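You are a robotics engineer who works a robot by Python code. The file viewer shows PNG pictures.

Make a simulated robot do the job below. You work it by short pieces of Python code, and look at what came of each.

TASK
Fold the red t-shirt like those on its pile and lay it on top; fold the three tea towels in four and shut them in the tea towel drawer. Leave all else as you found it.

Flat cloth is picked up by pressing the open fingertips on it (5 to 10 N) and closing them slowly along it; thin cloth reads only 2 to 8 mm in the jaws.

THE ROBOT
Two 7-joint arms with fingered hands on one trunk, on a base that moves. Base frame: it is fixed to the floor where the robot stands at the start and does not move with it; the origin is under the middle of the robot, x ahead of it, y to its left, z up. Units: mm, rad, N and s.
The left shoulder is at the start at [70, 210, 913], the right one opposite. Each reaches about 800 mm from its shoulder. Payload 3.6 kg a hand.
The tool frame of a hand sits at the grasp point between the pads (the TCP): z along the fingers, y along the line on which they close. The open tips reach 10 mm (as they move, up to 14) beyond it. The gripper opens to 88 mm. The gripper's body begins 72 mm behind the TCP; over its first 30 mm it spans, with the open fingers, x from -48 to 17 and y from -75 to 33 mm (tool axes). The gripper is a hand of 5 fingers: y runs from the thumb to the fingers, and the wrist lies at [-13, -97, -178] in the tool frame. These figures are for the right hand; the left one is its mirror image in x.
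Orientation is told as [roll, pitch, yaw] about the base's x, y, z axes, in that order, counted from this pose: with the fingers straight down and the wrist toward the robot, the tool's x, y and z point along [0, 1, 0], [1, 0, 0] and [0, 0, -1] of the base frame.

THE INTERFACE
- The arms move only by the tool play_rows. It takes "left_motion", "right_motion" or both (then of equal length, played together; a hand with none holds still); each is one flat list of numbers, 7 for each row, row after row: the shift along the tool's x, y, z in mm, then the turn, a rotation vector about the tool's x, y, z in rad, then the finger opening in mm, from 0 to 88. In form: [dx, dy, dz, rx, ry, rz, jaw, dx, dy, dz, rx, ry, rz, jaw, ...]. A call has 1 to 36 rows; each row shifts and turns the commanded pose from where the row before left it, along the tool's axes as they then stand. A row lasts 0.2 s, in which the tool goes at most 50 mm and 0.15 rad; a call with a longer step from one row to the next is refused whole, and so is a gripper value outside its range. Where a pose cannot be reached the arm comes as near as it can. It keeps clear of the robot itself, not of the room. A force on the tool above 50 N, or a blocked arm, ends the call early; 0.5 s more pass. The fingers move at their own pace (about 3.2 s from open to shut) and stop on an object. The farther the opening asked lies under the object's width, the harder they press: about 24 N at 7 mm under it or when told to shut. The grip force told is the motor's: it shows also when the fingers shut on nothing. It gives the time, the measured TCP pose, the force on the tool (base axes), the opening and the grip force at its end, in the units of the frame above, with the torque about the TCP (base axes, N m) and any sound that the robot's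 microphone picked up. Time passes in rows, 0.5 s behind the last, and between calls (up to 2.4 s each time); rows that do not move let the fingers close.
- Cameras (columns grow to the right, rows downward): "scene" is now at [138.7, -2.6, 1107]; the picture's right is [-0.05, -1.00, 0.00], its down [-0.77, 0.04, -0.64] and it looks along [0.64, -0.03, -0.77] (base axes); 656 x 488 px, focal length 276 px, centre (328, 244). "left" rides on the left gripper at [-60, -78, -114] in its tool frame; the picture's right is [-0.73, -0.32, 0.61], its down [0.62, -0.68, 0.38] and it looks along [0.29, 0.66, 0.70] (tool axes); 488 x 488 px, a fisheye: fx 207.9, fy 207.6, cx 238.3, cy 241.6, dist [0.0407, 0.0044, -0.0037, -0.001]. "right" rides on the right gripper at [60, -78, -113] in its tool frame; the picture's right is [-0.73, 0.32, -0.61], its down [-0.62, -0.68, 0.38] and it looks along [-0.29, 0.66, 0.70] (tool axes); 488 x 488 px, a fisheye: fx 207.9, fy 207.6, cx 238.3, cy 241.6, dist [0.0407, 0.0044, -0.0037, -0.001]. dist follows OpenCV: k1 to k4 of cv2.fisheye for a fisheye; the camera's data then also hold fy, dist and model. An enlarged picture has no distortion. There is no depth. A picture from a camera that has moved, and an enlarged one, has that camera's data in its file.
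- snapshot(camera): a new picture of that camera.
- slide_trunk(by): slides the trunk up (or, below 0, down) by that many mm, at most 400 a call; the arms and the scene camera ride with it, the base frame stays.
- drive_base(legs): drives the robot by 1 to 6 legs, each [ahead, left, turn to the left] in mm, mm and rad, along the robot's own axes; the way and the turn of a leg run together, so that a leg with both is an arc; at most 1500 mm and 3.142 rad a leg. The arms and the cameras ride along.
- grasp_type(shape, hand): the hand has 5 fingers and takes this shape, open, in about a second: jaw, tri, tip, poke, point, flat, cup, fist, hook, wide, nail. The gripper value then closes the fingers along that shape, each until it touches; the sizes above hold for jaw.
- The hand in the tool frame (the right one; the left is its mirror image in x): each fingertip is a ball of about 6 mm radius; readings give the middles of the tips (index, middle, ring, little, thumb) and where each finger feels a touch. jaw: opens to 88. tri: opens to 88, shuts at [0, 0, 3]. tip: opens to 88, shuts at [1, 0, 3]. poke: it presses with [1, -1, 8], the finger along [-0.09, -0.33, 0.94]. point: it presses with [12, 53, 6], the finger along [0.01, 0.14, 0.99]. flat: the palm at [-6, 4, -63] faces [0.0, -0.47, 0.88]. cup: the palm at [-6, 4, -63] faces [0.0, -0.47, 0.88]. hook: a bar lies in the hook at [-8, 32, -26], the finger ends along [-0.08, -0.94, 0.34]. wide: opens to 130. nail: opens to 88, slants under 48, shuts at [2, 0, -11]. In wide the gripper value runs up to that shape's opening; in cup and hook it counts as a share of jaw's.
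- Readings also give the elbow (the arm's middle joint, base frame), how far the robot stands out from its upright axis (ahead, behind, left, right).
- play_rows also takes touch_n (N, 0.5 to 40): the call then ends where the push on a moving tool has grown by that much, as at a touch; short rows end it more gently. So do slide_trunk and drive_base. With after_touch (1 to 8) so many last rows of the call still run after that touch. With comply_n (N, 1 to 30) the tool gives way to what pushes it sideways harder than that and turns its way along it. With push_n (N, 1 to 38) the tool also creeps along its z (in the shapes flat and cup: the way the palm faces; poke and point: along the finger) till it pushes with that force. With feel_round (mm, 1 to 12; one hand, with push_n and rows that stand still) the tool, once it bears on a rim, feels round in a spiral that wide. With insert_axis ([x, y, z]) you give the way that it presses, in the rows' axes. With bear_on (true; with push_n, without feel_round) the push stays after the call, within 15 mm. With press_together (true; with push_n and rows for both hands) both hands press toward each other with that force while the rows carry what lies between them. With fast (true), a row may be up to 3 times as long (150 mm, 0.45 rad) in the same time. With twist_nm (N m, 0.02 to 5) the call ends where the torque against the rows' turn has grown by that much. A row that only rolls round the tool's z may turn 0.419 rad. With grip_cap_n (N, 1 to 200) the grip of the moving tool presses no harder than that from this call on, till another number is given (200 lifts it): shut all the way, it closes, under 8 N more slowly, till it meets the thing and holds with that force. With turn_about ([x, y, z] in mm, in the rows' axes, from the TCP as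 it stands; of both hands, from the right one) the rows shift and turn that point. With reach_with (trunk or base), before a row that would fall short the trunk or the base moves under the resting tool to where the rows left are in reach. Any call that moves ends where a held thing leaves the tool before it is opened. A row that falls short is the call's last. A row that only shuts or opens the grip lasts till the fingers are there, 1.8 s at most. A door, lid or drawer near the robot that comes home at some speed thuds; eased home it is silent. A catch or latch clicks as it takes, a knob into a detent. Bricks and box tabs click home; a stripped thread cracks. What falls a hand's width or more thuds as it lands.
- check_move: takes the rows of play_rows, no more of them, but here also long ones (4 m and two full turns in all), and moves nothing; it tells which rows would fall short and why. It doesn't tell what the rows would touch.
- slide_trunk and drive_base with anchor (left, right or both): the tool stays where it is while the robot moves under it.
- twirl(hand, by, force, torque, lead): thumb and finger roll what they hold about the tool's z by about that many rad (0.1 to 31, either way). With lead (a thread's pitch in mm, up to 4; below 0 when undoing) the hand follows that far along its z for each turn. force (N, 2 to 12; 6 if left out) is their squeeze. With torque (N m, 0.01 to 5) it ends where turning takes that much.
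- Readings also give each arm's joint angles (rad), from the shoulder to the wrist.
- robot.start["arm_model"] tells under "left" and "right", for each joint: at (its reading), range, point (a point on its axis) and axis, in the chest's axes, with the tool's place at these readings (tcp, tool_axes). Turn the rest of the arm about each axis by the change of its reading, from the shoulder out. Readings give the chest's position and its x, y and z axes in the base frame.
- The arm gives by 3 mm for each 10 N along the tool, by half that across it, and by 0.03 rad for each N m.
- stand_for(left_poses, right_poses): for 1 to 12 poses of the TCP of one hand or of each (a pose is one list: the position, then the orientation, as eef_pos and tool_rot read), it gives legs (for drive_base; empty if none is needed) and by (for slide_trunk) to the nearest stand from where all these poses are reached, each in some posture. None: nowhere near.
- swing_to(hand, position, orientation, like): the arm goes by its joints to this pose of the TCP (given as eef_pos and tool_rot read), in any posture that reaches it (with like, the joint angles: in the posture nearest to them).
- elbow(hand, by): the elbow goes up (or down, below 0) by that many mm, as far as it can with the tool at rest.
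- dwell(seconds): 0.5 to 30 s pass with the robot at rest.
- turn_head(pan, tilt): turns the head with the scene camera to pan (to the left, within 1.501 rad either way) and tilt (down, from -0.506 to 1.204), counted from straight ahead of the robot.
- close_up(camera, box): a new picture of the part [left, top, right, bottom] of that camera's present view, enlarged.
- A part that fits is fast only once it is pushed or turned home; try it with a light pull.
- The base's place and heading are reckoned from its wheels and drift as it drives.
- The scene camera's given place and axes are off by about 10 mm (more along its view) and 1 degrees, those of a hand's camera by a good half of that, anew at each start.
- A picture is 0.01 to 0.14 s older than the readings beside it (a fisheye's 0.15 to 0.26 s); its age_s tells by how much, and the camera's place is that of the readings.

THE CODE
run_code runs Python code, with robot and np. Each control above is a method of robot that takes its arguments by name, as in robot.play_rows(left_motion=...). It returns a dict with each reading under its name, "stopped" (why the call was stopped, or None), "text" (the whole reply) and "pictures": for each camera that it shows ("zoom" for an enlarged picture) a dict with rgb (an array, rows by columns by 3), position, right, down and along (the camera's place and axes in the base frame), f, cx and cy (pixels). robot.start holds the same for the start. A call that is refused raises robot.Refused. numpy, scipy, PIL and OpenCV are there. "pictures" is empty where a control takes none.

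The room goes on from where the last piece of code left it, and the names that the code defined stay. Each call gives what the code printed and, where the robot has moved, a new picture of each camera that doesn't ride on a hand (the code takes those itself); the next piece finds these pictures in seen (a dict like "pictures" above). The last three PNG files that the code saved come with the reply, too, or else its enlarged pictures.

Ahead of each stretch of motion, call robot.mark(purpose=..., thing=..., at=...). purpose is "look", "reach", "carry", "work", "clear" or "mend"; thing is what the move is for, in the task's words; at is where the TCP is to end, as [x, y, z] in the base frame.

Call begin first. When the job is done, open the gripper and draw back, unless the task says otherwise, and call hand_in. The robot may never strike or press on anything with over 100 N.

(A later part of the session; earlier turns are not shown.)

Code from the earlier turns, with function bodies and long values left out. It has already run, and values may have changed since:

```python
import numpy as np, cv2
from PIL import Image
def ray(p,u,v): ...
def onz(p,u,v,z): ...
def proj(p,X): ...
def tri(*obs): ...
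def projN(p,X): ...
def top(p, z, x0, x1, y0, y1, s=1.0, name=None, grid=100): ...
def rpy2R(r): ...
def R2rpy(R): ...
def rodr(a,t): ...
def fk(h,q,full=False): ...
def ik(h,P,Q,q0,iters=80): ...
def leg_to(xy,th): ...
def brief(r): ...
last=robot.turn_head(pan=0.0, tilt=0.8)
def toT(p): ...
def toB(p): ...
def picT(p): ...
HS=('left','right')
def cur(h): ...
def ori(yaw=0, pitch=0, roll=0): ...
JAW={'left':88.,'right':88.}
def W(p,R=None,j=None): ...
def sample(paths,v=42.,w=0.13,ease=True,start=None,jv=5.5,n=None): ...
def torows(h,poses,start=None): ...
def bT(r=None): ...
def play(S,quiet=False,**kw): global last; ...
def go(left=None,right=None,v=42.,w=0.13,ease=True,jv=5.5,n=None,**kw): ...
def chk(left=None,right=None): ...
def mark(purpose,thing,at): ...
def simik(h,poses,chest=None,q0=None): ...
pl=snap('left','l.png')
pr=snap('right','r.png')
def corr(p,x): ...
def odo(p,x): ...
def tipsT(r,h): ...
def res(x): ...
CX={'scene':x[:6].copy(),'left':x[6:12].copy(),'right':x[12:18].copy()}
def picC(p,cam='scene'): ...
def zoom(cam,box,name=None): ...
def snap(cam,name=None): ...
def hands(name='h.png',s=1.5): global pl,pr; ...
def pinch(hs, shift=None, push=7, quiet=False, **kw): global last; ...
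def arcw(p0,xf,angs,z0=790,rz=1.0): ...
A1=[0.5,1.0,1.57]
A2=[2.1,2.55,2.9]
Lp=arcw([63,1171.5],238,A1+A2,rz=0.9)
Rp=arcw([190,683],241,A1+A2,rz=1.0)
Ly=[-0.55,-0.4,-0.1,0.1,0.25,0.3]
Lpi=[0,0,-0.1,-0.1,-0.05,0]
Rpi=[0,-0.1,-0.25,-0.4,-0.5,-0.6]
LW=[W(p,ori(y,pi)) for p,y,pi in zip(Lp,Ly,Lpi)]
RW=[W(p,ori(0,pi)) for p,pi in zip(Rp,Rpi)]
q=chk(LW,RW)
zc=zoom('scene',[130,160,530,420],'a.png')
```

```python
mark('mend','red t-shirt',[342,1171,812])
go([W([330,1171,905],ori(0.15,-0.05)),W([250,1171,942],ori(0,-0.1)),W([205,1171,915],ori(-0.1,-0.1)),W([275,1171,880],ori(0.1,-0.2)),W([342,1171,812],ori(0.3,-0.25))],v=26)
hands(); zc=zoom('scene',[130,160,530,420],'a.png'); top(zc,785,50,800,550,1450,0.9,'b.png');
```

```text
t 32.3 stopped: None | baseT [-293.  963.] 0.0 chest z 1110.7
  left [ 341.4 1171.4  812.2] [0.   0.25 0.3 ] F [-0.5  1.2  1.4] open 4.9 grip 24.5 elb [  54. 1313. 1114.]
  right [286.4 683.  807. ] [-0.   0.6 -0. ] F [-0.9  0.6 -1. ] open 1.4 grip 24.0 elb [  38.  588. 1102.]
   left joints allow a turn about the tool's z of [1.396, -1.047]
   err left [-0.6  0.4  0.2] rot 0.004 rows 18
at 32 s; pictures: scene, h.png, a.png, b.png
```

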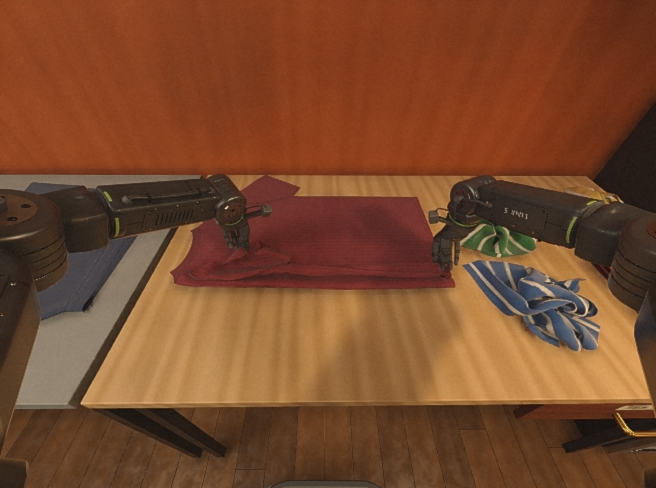

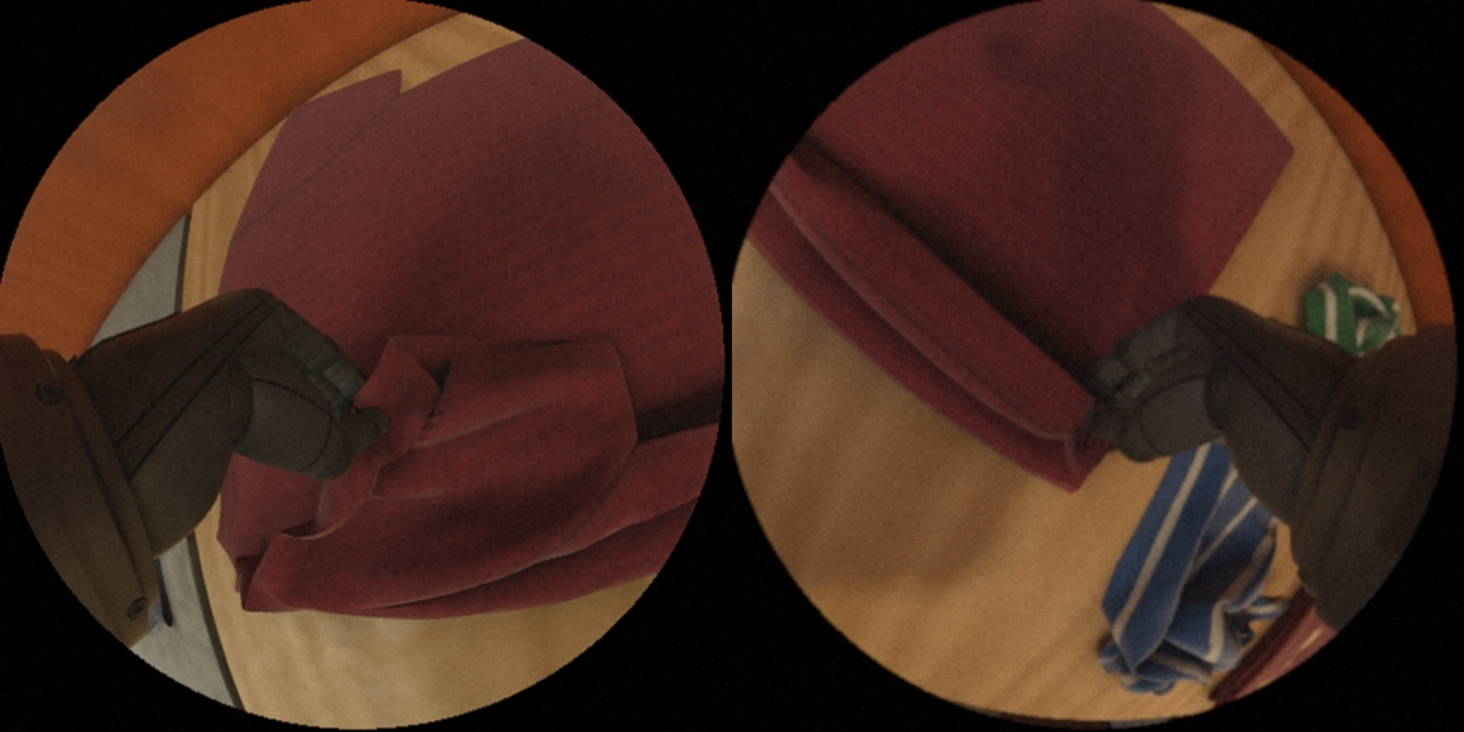

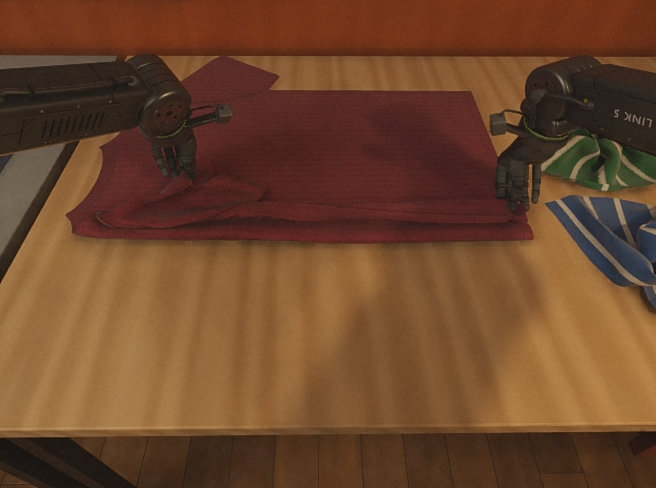

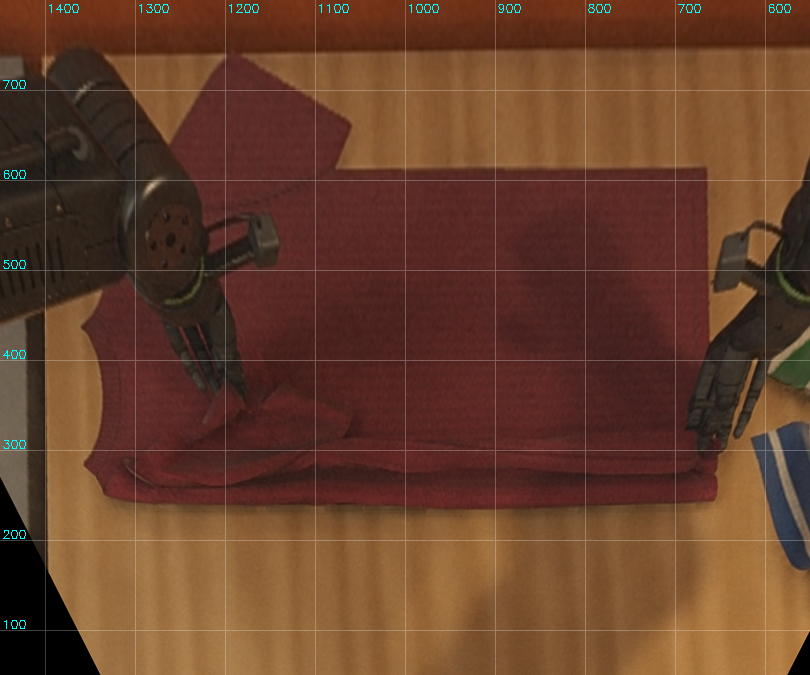

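```python
LW=[W([378,1171,810],ori(0.3,-0.15),0),W([386,1171,809],ori(0.3,-0.1),22),W([432,1171,808],ori(0.2,0),30),W([438,1171,860],ori(0.1,0.15),44)]
RW=[W([288,683,806],ori(0,-0.5),0),W([297,683,806],ori(0,-0.35),22),W([348,683,805],ori(0,-0.05),30),W([365,683,860],ori(0,0),44)]
q=chk(LW,RW)
if 'fall short' not in q['text']:
    mark('clear','red t-shirt',[438,1171,860])
    go(LW,RW,v=[12,5,12,25])
    hands(); zc=zoom('scene',[130,160,530,420],'a.png'); top(zc,785,50,800,550,1450,0.9,'b.png');
```

```text
every row is in reach
left fingertips at the last pose, as now bent (base frame): [[1243.0, 1033.0, 858.0], [1239.0, 1047.0, 859.0], [1237.0, 1060.0, 861.0], [1239.0, 1073.0, 871.0], [1232.0, 1036.0, 861.0]]
right fingertips at the last pose, as now bent (base frame): [[1076.0, 579.0, 857.0], [1074.0, 563.0, 856.0], [1064.0, 550.0, 860.0], [1062.0, 537.0, 870.0], [1069.0, 572.0, 861.0]]
t 36.1 stopped: None | baseT [-293.  963.] 0.0 chest z 1110.3
  left [ 438.2 1170.5  860.1] [ 0.   -0.15  0.1 ] F [ 0.4 -1.  -1.2] open 42.3 grip 0.0 elb [  63. 1294. 1118.]
  right [365.1 682.3 859.6] [0. 0. 0.] F [ 0.1  0.2 -0.1] open 42.7 grip 0.1 elb [  12.  553. 1129.]
   left joints allow a turn about the tool's z of [0.349, -1.047]
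   right joints allow a turn about the tool's z of [1.571, -0.175]
   err left [ 0.2 -0.5  0.1] rot 0.003 rows 15
   err right [ 0.1 -0.7 -0.4] rot 0.007 rows 15
at 36 s; pictures: scene, h.png, a.png, b.png
```

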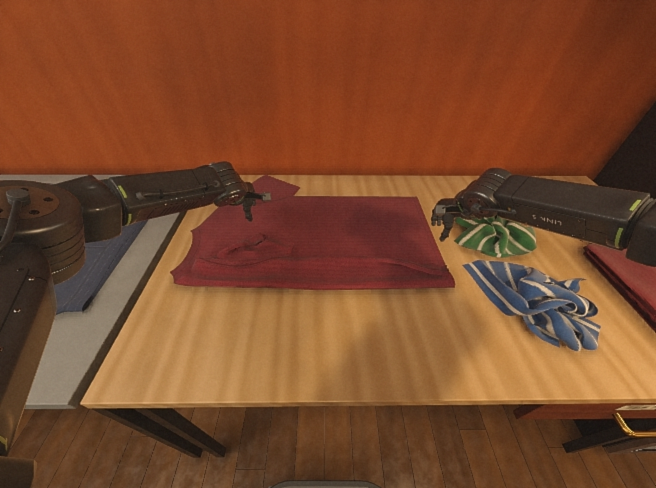

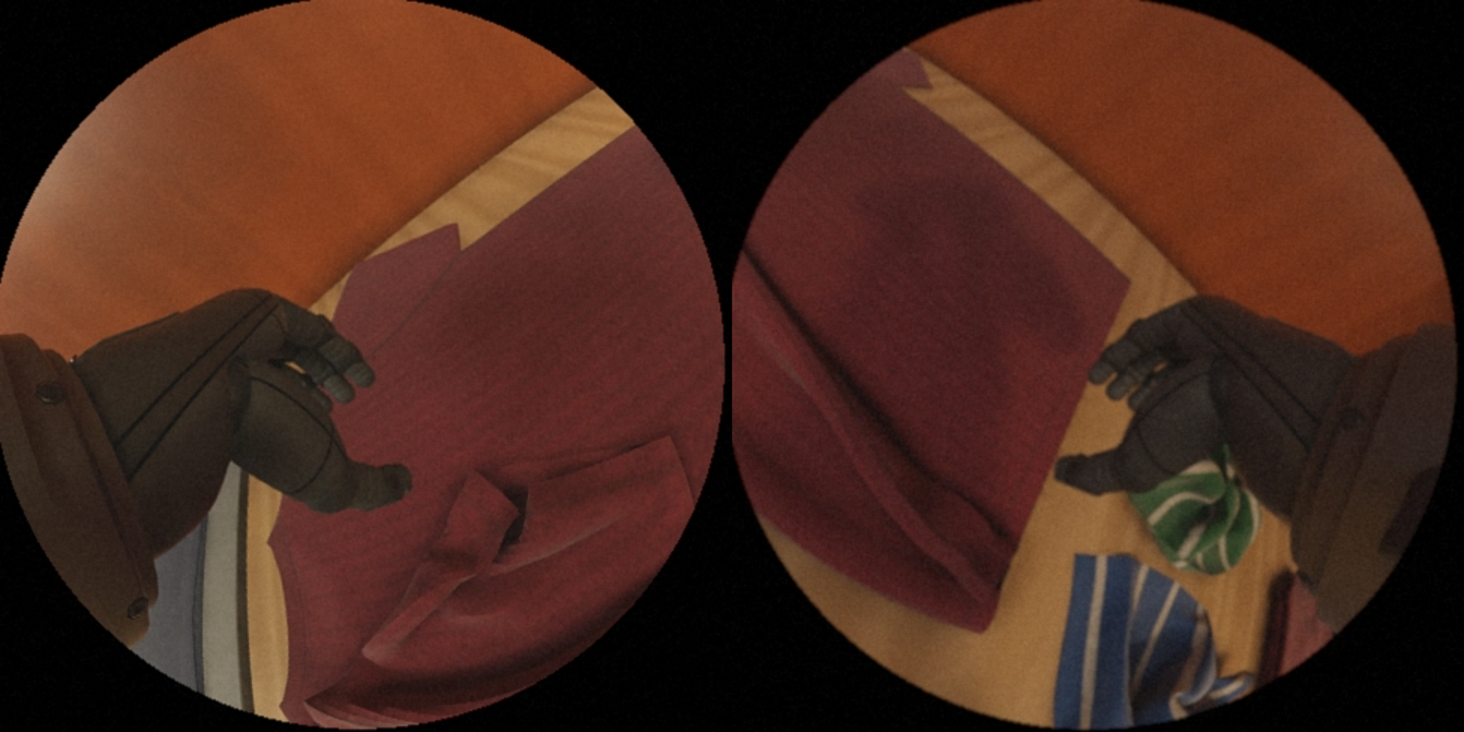

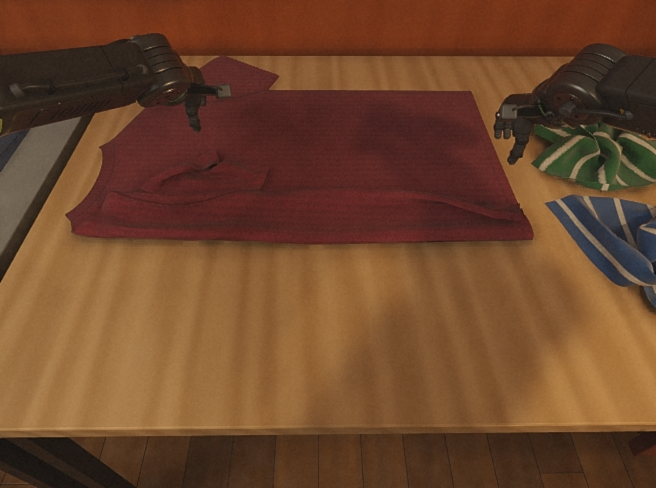

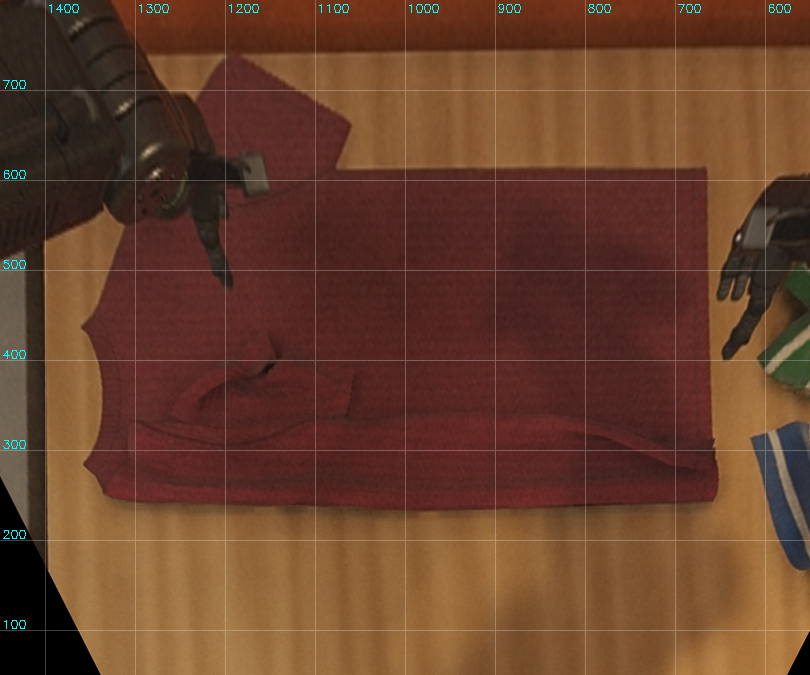

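```python
LW=[W([330,1245,850],ori(-0.3),36),W([280,1268,815],ori(-0.5),30)]
RW=[W([320,725,845],ori(0.3),36),W([277,745,815],ori(0.5),30)]
q=chk(LW+[W([280,1268,795]),W([85,1268,795]),W([130,1268,850])],RW+[W([277,745,795]),W([82,745,795]),W([130,745,850])])
if 'fall short' not in q['text']:
    mark('reach','red t-shirt',[280,1268,797])
    go(LW,RW,v=35)
    go([W([280,1268,785])],[W([277,745,785])],v=5,ease=False,touch_n=3)
    hands()
```

```text
every row is in reach
left fingertips at the last pose, as now bent (base frame): [[966.0, 1171.0, 845.0], [976.0, 1181.0, 845.0], [985.0, 1192.0, 848.0], [994.0, 1201.0, 858.0], [927.0, 1211.0, 846.0]]
right fingertips at the last pose, as now bent (base frame): [[874.0, 694.0, 846.0], [878.0, 680.0, 846.0], [883.0, 667.0, 849.0], [887.0, 655.0, 860.0], [822.0, 672.0, 846.0]]
t 38.0 stopped: None | baseT [-293.  963.] 0.0 chest z 1109.3
  left [ 280.  1268.1  814.3] [-0.  -0.  -0.5] F [ 0.3 -0.4  0.2] open 31.5 grip 0.1 elb [ -50. 1430. 1110.]
  right [277.8 745.4 815. ] [-0.01 -0.    0.5 ] F [ 0.3  0.1 -0.2] open 29.0 grip 0.1 elb [ -17.  523. 1112.]
   left joints allow a turn about the tool's z of [0.0, 0.0]
   right joints allow a turn about the tool's z of [2.269, 0.0]
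   err left [-0.   0.1 -0.7] rot 0.006 rows 7
   err right [0.8 0.4 0. ] rot 0.009 rows 7
t 39.8 stopped: stopped in row 7 (left hand): the force on the tool changed by as much as was asked; the commanded pose now lies on the row's line, as far along as the tool got | baseT [-293.  963.] 0.0 chest z 1109.6
  left [ 280.  1267.6  795.8] [-0.   -0.01 -0.5 ] F [-0.5 -0.3  3.2] open 27.6 grip 0.1 elb [ -44. 1426. 1105.]
  right [276.8 746.1 796.2] [-0.  -0.   0.5] F [0.4 0.5 1. ] open 29.0 grip 0.0 elb [ -13.  526. 1102.]
   left joints allow a turn about the tool's z of [0.0, 0.0]
   right joints allow a turn about the tool's z of [2.269, 0.0]
   stopped in row 7 (left hand) the force on the tool changed by as much as was asked; the commanded pose now lies on the row's line, as far along as the tool got
   err left [-0.  -0.4 10.8] rot 0.003 rows 7
   err right [-0.2  1.1 11.2] rot 0.002 rows 7
at 40 s; pictures: scene, h.png
```

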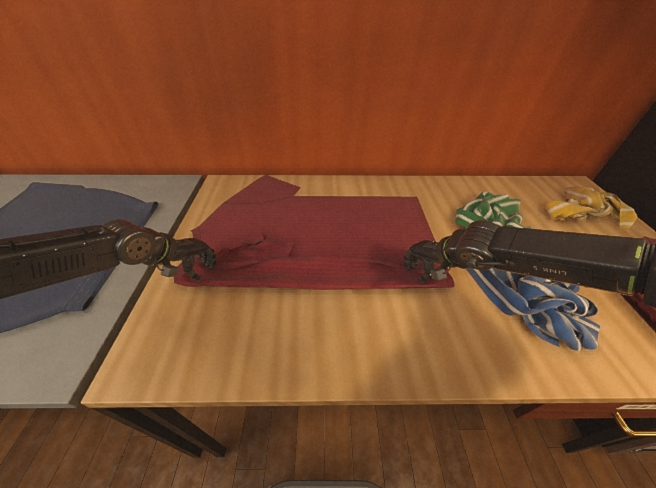

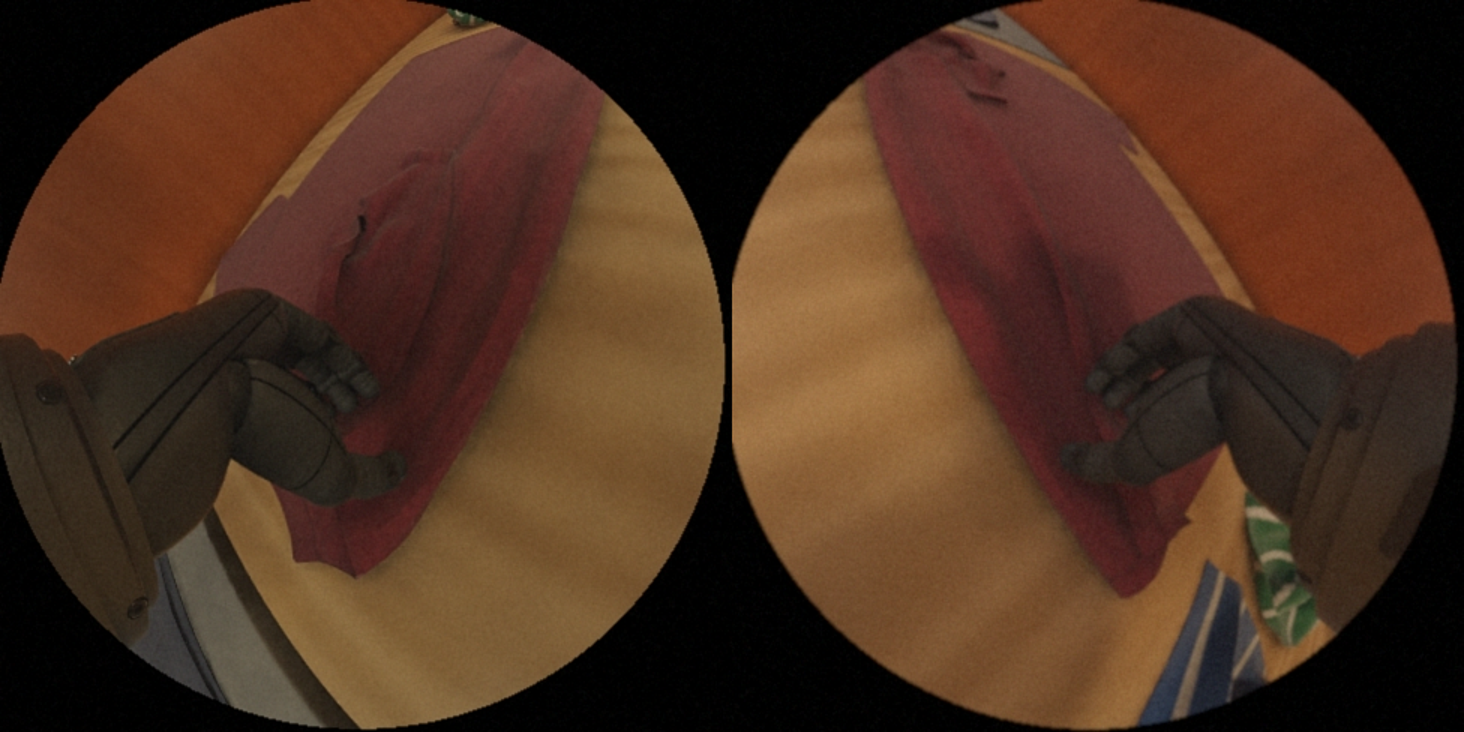

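```python
def slide(d,push=4,v=14,pre=2,**kw):
    # d: hand -> shift in table axes, orientation kept
    global last
    N=int(np.ceil(max(np.linalg.norm(x) for x in d.values())/v))+1
    wts=np.ones(N); 
    if N>=4: wts[0]=wts[-1]=0.5
    wts/=wts.sum(); m={}
    for h,x in d.items():
        R=cur(h)[1]; rows=[0,0,0,0,0,0,JAW[h]]*pre
        for k in wts: rows+=list(R.T@np.array(x,float)*k)+[0,0,0,JAW[h]]
        m[h+'_motion']=[float(a) for a in rows]
    last=robot.play_rows(**m,push_n=push,**kw); bT()
mark('work','red t-shirt',[85,1268,795])
slide({'left':[-195,0,0],'right':[-195,0,0]},push=4,v=15)
zc=zoom('scene',[110,180,530,440],'a.png'); top(zc,783,-50,700,550,1450,0.9,'b.png');
```

```text
t 43.9 stopped: None | baseT [-293.  963.] 0.0 chest z 1109.7
  left [  85.1 1267.9  794.8] [-0.   -0.01 -0.5 ] F [ 1.8 -0.9  4.3] open 23.4 grip 0.7 elb [-213. 1481. 1095.]
  right [ 82.8 745.1 794.7] [-0.  -0.   0.5] F [1.8 0.7 4.2] open 30.8 grip 0.0 elb [-138.  457. 1085.]
   left joints allow a turn about the tool's z of [0.0, -1.222]
   right joints allow a turn about the tool's z of [0.698, -0.349]
at 44 s; pictures: scene, a.png, b.png
```

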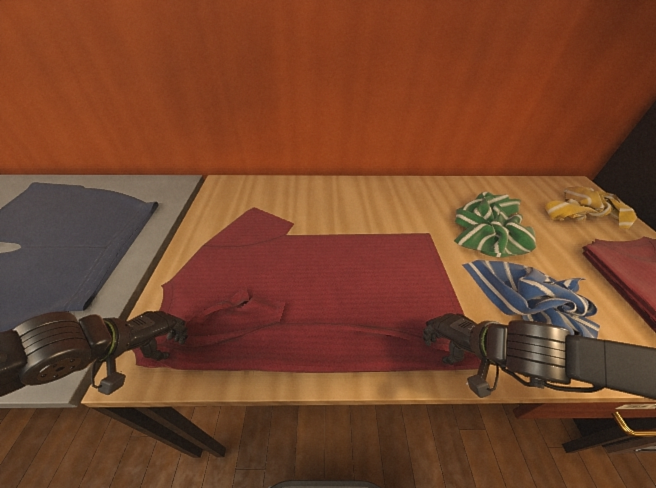

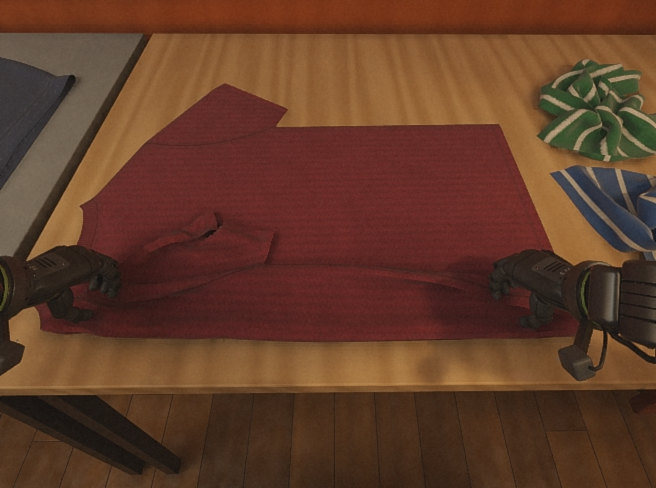

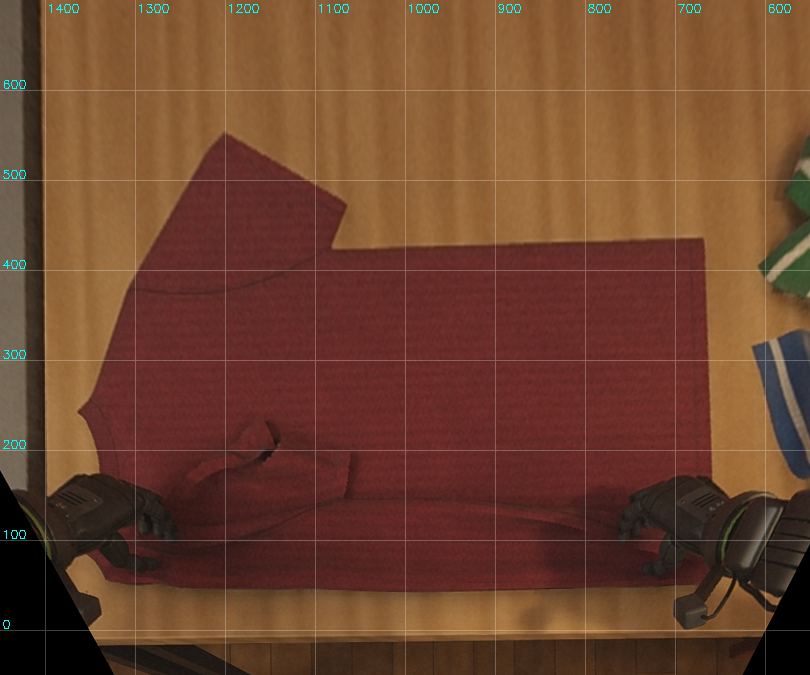

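```python
mark('reach','red t-shirt',[514,1188,812])
go([W([100,1266,830],None,30),W([270,1225,865],ori(-0.1)),W([434,1188,830],ori(0.3))],[W([98,743,830],None,30),W([220,720,860],ori(0.2)),W([330,697,830],ori(0))],v=[20,40,40])
last=robot.drive_base(legs=[[80,0,0]]); bT()
hands(); zc=zoom('scene',[110,180,530,470]); top(zc,783,-50,700,550,1450,0.9,'b.png');
```

```text
t 47.0 stopped: None | baseT [-293.  963.] 0.0 chest z 1111.6
  left [ 433.  1186.2  827.4] [0.   0.01 0.29] F [-0.1 -0.6  0.5] open 30.4 grip 0.0 elb [  70. 1271. 1082.]
  right [329.3 696.6 827.4] [ 0.  0. -0.] F [-0.1  0.3  0. ] open 31.1 grip 0.0 elb [  -5.  534. 1096.]
   left joints allow a turn about the tool's z of [0.873, -0.524]
   right joints allow a turn about the tool's z of [1.571, -0.349]
   err left [-1.  -1.8 -2.6] rot 0.01 rows 12
   err right [-0.7 -0.4 -2.6] rot 0.005 rows 12
t 48.6 stopped: None | baseT [-214.  964.] 0.002 chest z 1111.6
  left [ 511.2 1186.5  825.5] [0.   0.01 0.3 ] F [-0.1 -0.1  0.2] open 30.4 grip 0.1 elb [ 146. 1271. 1081.]
  right [408.4 697.1 825.9] [0. 0. 0.] F [ 0.3  0.5 -0.4] open 31.1 grip 0.0 elb [  73.  534. 1096.]
at 49 s; pictures: scene, h.png, b.png
```

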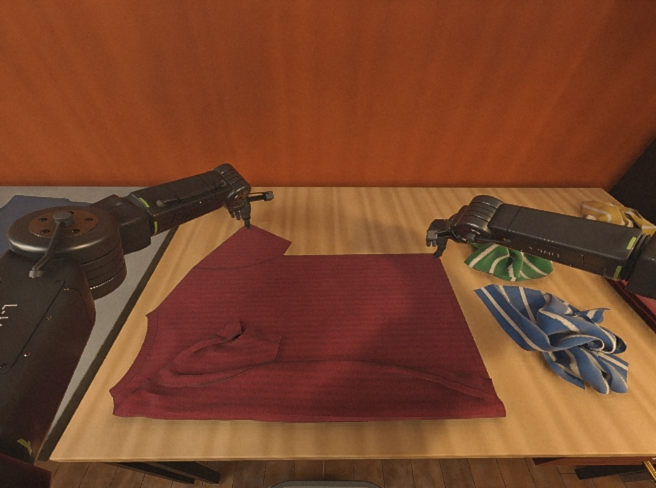

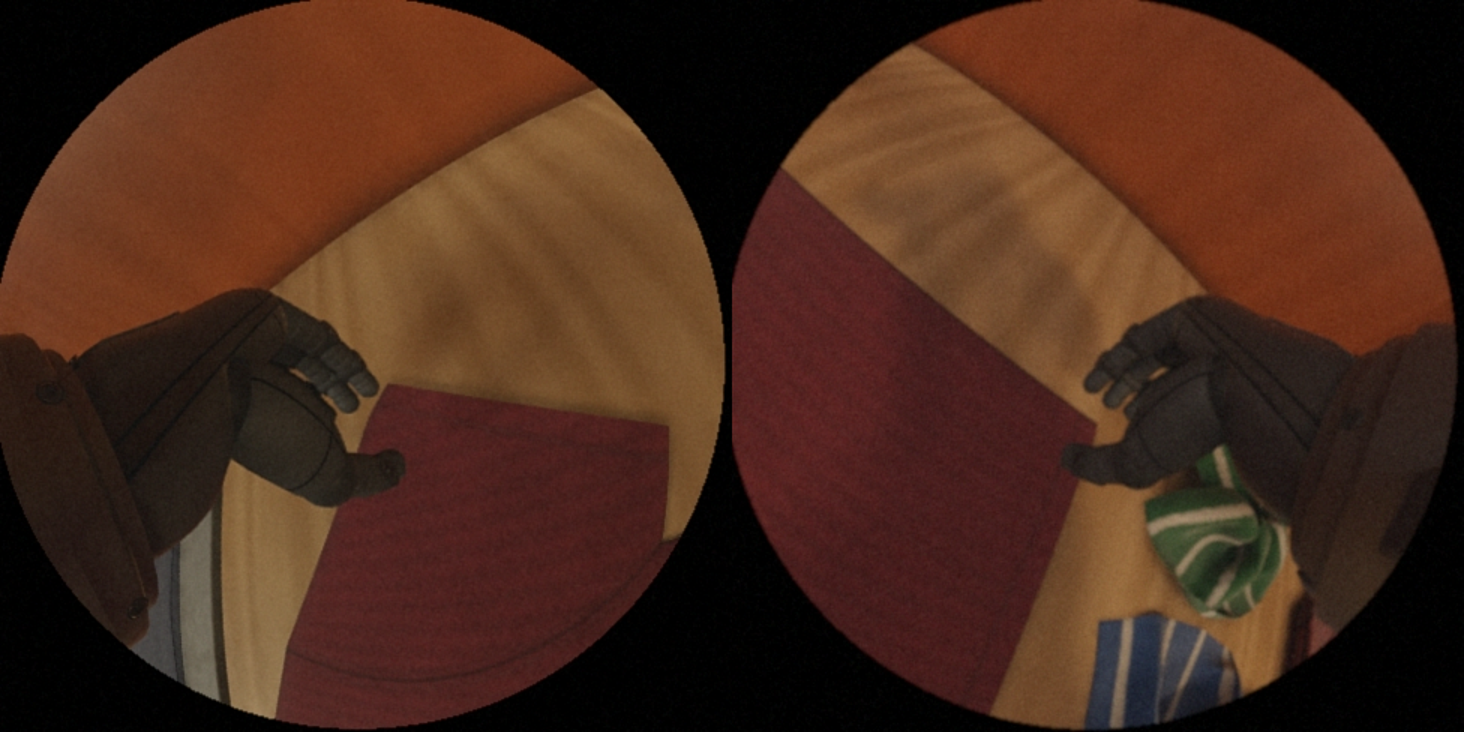

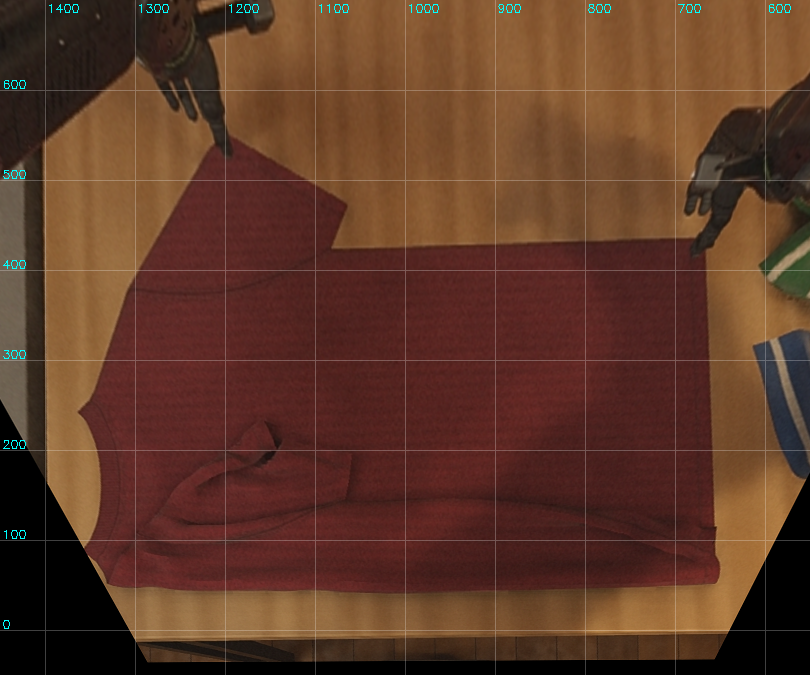

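```python
a=onz(pl,389/1.5,383/1.5,782); b=onz(pr,1096/1.5-488,423/1.5,782); print(a,b)
pL=np.array([a[0]-38,a[1]-12]); pR=np.array([b[0]-25,b[1]+28]); print(pL,pR)
go([W([*pL,803]),W([*pL,785])],[W([*pR,803]),W([*pR,785])],v=[8,4],ease=False,touch_n=3)
pinch(HS,{'left':-1,'right':-1})
hands()
```

```text
[ 552.69918272 1198.19455296  782.        ] [436.75043854 670.61432878 782.        ]
[ 514.69918272 1186.19455296] [411.75043854 698.61432878]
t 51.1 stopped: stopped in row 8 (left hand): the force on the tool changed by as much as was asked; the commanded pose now lies on the row's line, as far along as the tool got | baseT [-214.  964.] 0.002 chest z 1111.6
  left [ 513.7 1185.8  791.7] [0.  0.  0.3] F [0.5 0.1 1.5] open 30.4 grip 0.0 elb [ 148. 1254. 1059.]
  right [411.4 698.9 791.6] [0. 0. 0.] F [0.5 0.6 1.6] open 29.4 grip 0.1 elb [  80.  543. 1079.]
   left joints allow a turn about the tool's z of [0.524, -0.524]
   right joints allow a turn about the tool's z of [1.745, -0.349]
   stopped in row 8 (left hand) the force on the tool changed by as much as was asked; the commanded pose now lies on the row's line, as far along as the tool got
   err left [-1.  -0.3  6.7] rot 0.004 rows 8
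   err right [-0.4  0.3  6.6] rot 0.002 rows 8
t 53.8 stopped: None | baseT [-214.  964.] 0.002 chest z 1111.7
  left [ 501.2 1183.5  791.3] [0.  0.  0.3] F [1.3 0.6 6.1] open 0.0 grip 23.9 elb [ 144. 1268. 1062.]
  right [397.8 699.7 790.2] [ 0. -0.  0.] F [0.1 0.1 9.6] open 8.4 grip 24.1 elb [  73.  535. 1077.]
   left_mean force [1.91, -0.03, 7.97]
   right_mean force [1.01, 1.05, 8.38]
   left joints allow a turn about the tool's z of [0.524, -0.524]
   right joints allow a turn about the tool's z of [1.745, -0.349]
at 54 s; pictures: scene, h.png
```

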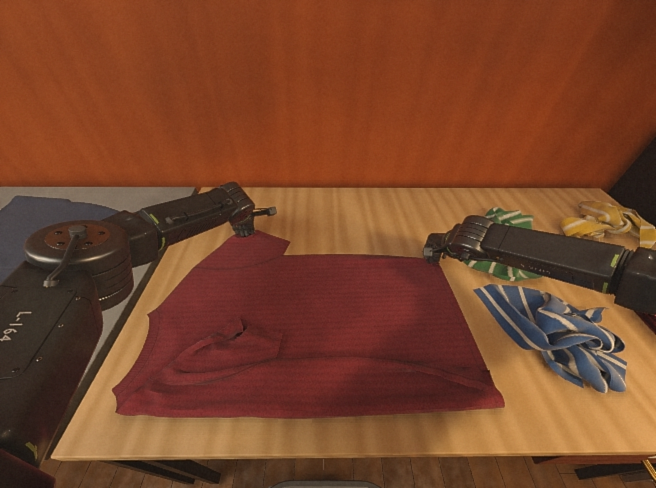

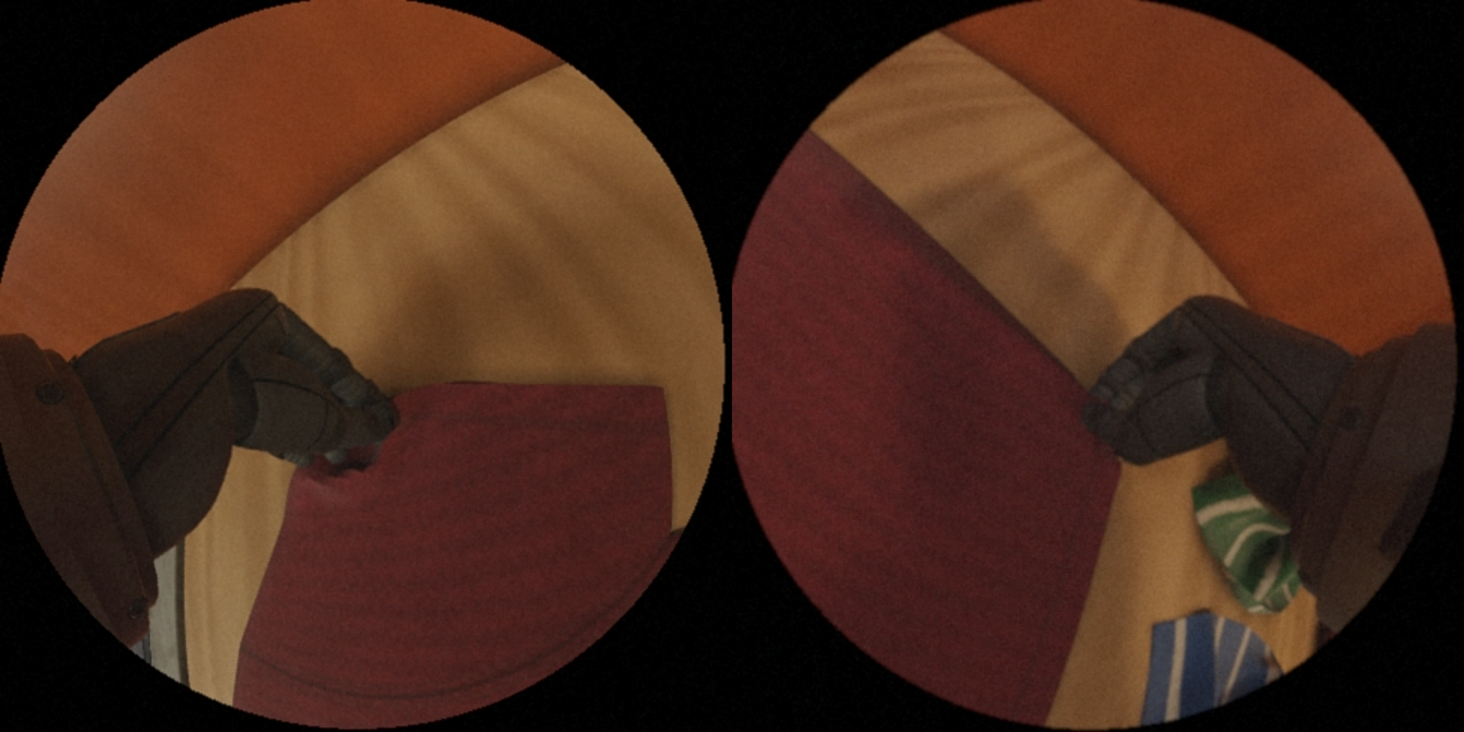

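```python
print(last['text'])
zoom('left',[180,200,320,340],'a.png'); zoom('right',[170,200,310,340],'b.png'); zc=zoom('scene',[100,180,530,470]); top(zc,783,-50,700,550,1450,0.9,'c.png');
```

```text
clock: 53.8
left_eef_pos: [1296.9, 1038.4, 791.3]
left_tool_rot: [0.0, 0.0, 0.108]
left_ft_force: [1.4, 0.3, 6.1]
left_mean force: [1.91, -0.03, 7.97]
left_ft_torque: [0.0, -0.05, 0.02]
left_opening: 0.0
left_finger_force: 23.9
left_shape: jaw
left_fingertips: [[-6.1, 3.8, 3.9], [10.4, 0.8, 3.4], [22.9, -0.6, 0.5], [34.7, 1.0, -10.0], [0.7, 1.7, 1.9]]
left_joint angles: [1.424, 0.41, -1.827, 0.885, 1.066, -0.845, 1.094]
left_elbow: [963.0, 1190.0, 1062.0]
right_eef_pos: [1102.6, 583.4, 790.2]
right_tool_rot: [0.005, -0.003, -0.19]
right_ft_force: [0.1, 0.1, 9.6]
right_mean force: [1.01, 1.05, 8.38]
right_ft_torque: [-0.01, -0.07, 0.0]
right_opening: 8.4
right_finger_force: 24.1
right_shape: jaw
right_fingertips: [[1.1, 12.5, 2.8], [-8.9, 8.1, 1.8], [-22.9, 5.4, -0.3], [-36.0, 7.6, -9.7], [1.2, 2.0, -1.7]]
right_joint angles: [1.452, 0.866, -1.855, 1.538, -2.236, 0.756, -2.098]
right_elbow: [752.0, 484.0, 1077.0]
left joints allow a turn about the tool's z of: [0.524, -0.524]
right joints allow a turn about the tool's z of: [1.745, -0.349]
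trunk travel left (down, up): [-648.0, 292.0]
robot x, y, heading: [552.8, 959.8, -0.191]
stands out: [750.0, 270.0, 380.0, 500.0]
chest position: [553.9, 957.5, 1111.7]
chest axes: [[0.9811, -0.1933, -0.0013], [0.1933, 0.9811, 0.0], [0.0013, -0.0002, 1.0]]
head pan, tilt: [0.0, 0.798]
at 55 s; pictures: a.png, b.png, c.png
```

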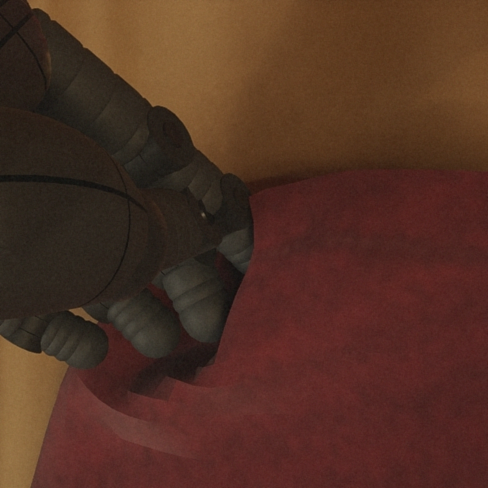

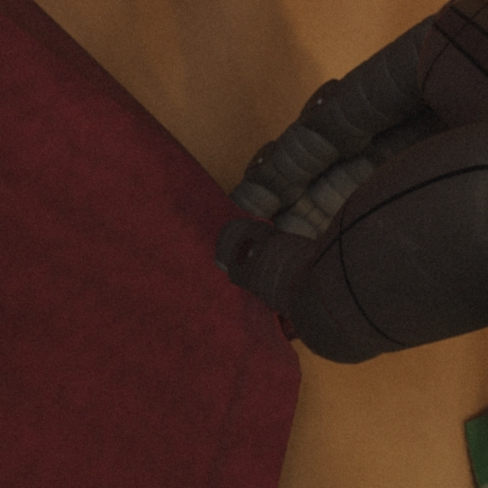

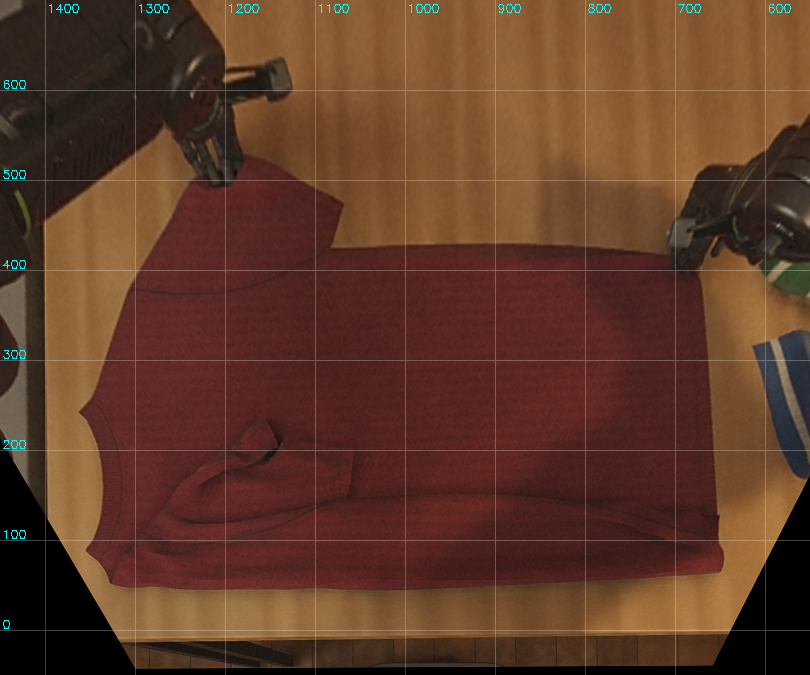

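```python
mark('work','red t-shirt',[490,1184,830])
go([W([490,1184,832],ori(0.28,0.05))],[W([391,699,815],ori(0,0.1))],v=14)
hands(); zoom('left',[180,200,320,340],'a.png');
```

```text
t 56.4 stopped: None | baseT [-214.  964.] 0.002 chest z 1111.6
  left [ 489.9 1182.5  828.2] [ 0.   -0.04  0.28] F [ 0.6 -0.2 -0.8] open 0.0 grip 2.7 elb [ 135. 1300. 1085.]
  right [391.4 698.  811.1] [ 0.   -0.09  0.  ] F [ 0.6  0.7 -0.8] open 5.9 grip 23.6 elb [  56.  519. 1081.]
   left joints allow a turn about the tool's z of [1.222, -0.873]
   right joints allow a turn about the tool's z of [1.92, -0.349]
   err left [-0.1 -1.5 -3.8] rot 0.006 rows 5
   err right [ 0.4 -1.  -3.9] rot 0.011 rows 5
at 57 s; pictures: scene, h.png, a.png
```

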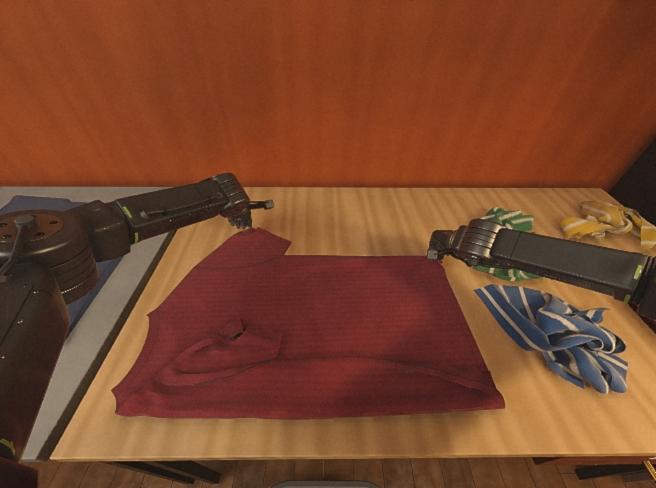

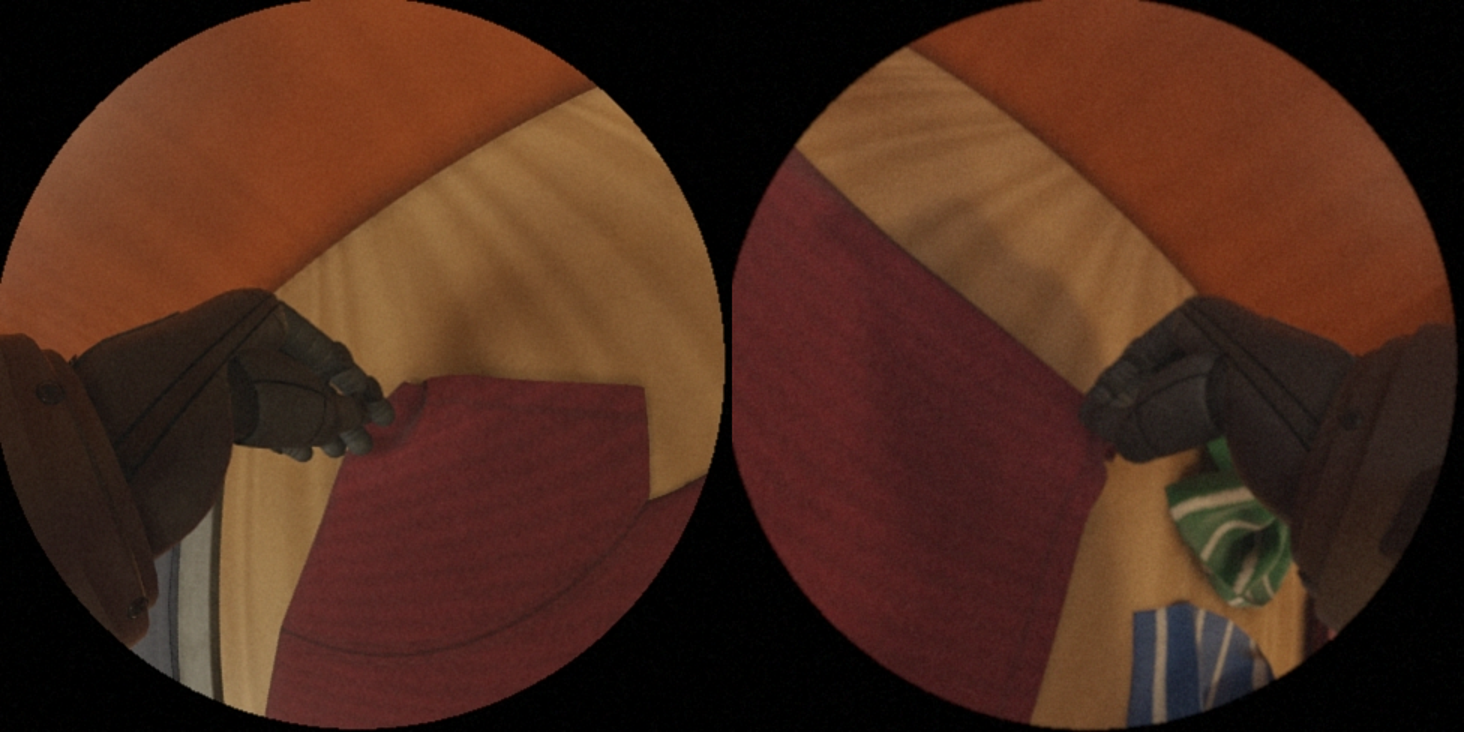

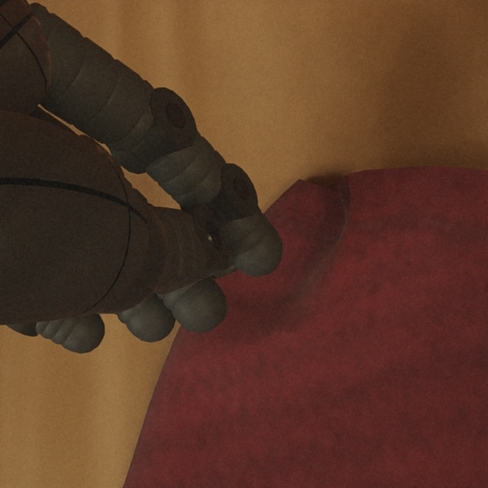

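```python
a=onz(pl,403/1.5,383/1.5,783); print(a)
pL=np.array([a[0]-44,a[1]-16]); print(pL)
mark('mend','red t-shirt',[*pL,791])
go([W([*pL,806],ori(0.25,0.04),46)],v=10,ease=False)
go([W([*pL,785])],v=4,ease=False,touch_n=3,quiet=True)
pinch(['left'],{'left':-0.6},push=7)
print(last['left_fingertips'])
hands(); zoom('left',[180,200,320,340],'a.png');
```

```text
[ 532.01722629 1186.20071529  783.        ]
[ 488.01722629 1170.20071529]
t 59.5 stopped: None | baseT [-214.  964.] 0.002 chest z 1111.6
  left [ 488.2 1170.   806.6] [ 0.   -0.04  0.24] F [ 0.6 -0.3  0. ] open 43.8 grip 0.0 elb [ 137. 1292. 1072.]
  right [391.3 698.  810.9] [ 0.   -0.09  0.  ] F [ 0.2  0.9 -0.7] open 5.9 grip 24.2 elb [  56.  519. 1081.]
   left joints allow a turn about the tool's z of [0.524, -0.873]
   err left [ 0.1 -0.2  0.6] rot 0.008 rows 9
t 64.5 stopped: None | baseT [-214.  964.] 0.002 chest z 1111.5
  left [ 475.9 1166.4  790.4] [-0.   -0.04  0.24] F [ 0.1 -1.6  7.6] open 6.6 grip 23.9 elb [ 135. 1296. 1068.]
  right [390.7 697.8 811.2] [ 0.   -0.09  0.  ] F [ 0.2  0.4 -0.1] open 5.9 grip 24.4 elb [  56.  519. 1081.]
   left_mean force [1.35, 0.88, 8.16]
   right_mean force [0.28, 0.28, -0.24]
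   left joints allow a turn about the tool's z of [0.524, -1.047]
[[-6.1, 11.1, 3.0], [9.6, 6.0, 1.8], [23.1, 4.2, 1.4], [34.8, 5.8, -9.7], [-2.0, -1.4, 0.3]]
at 65 s; pictures: scene, h.png, a.png
```

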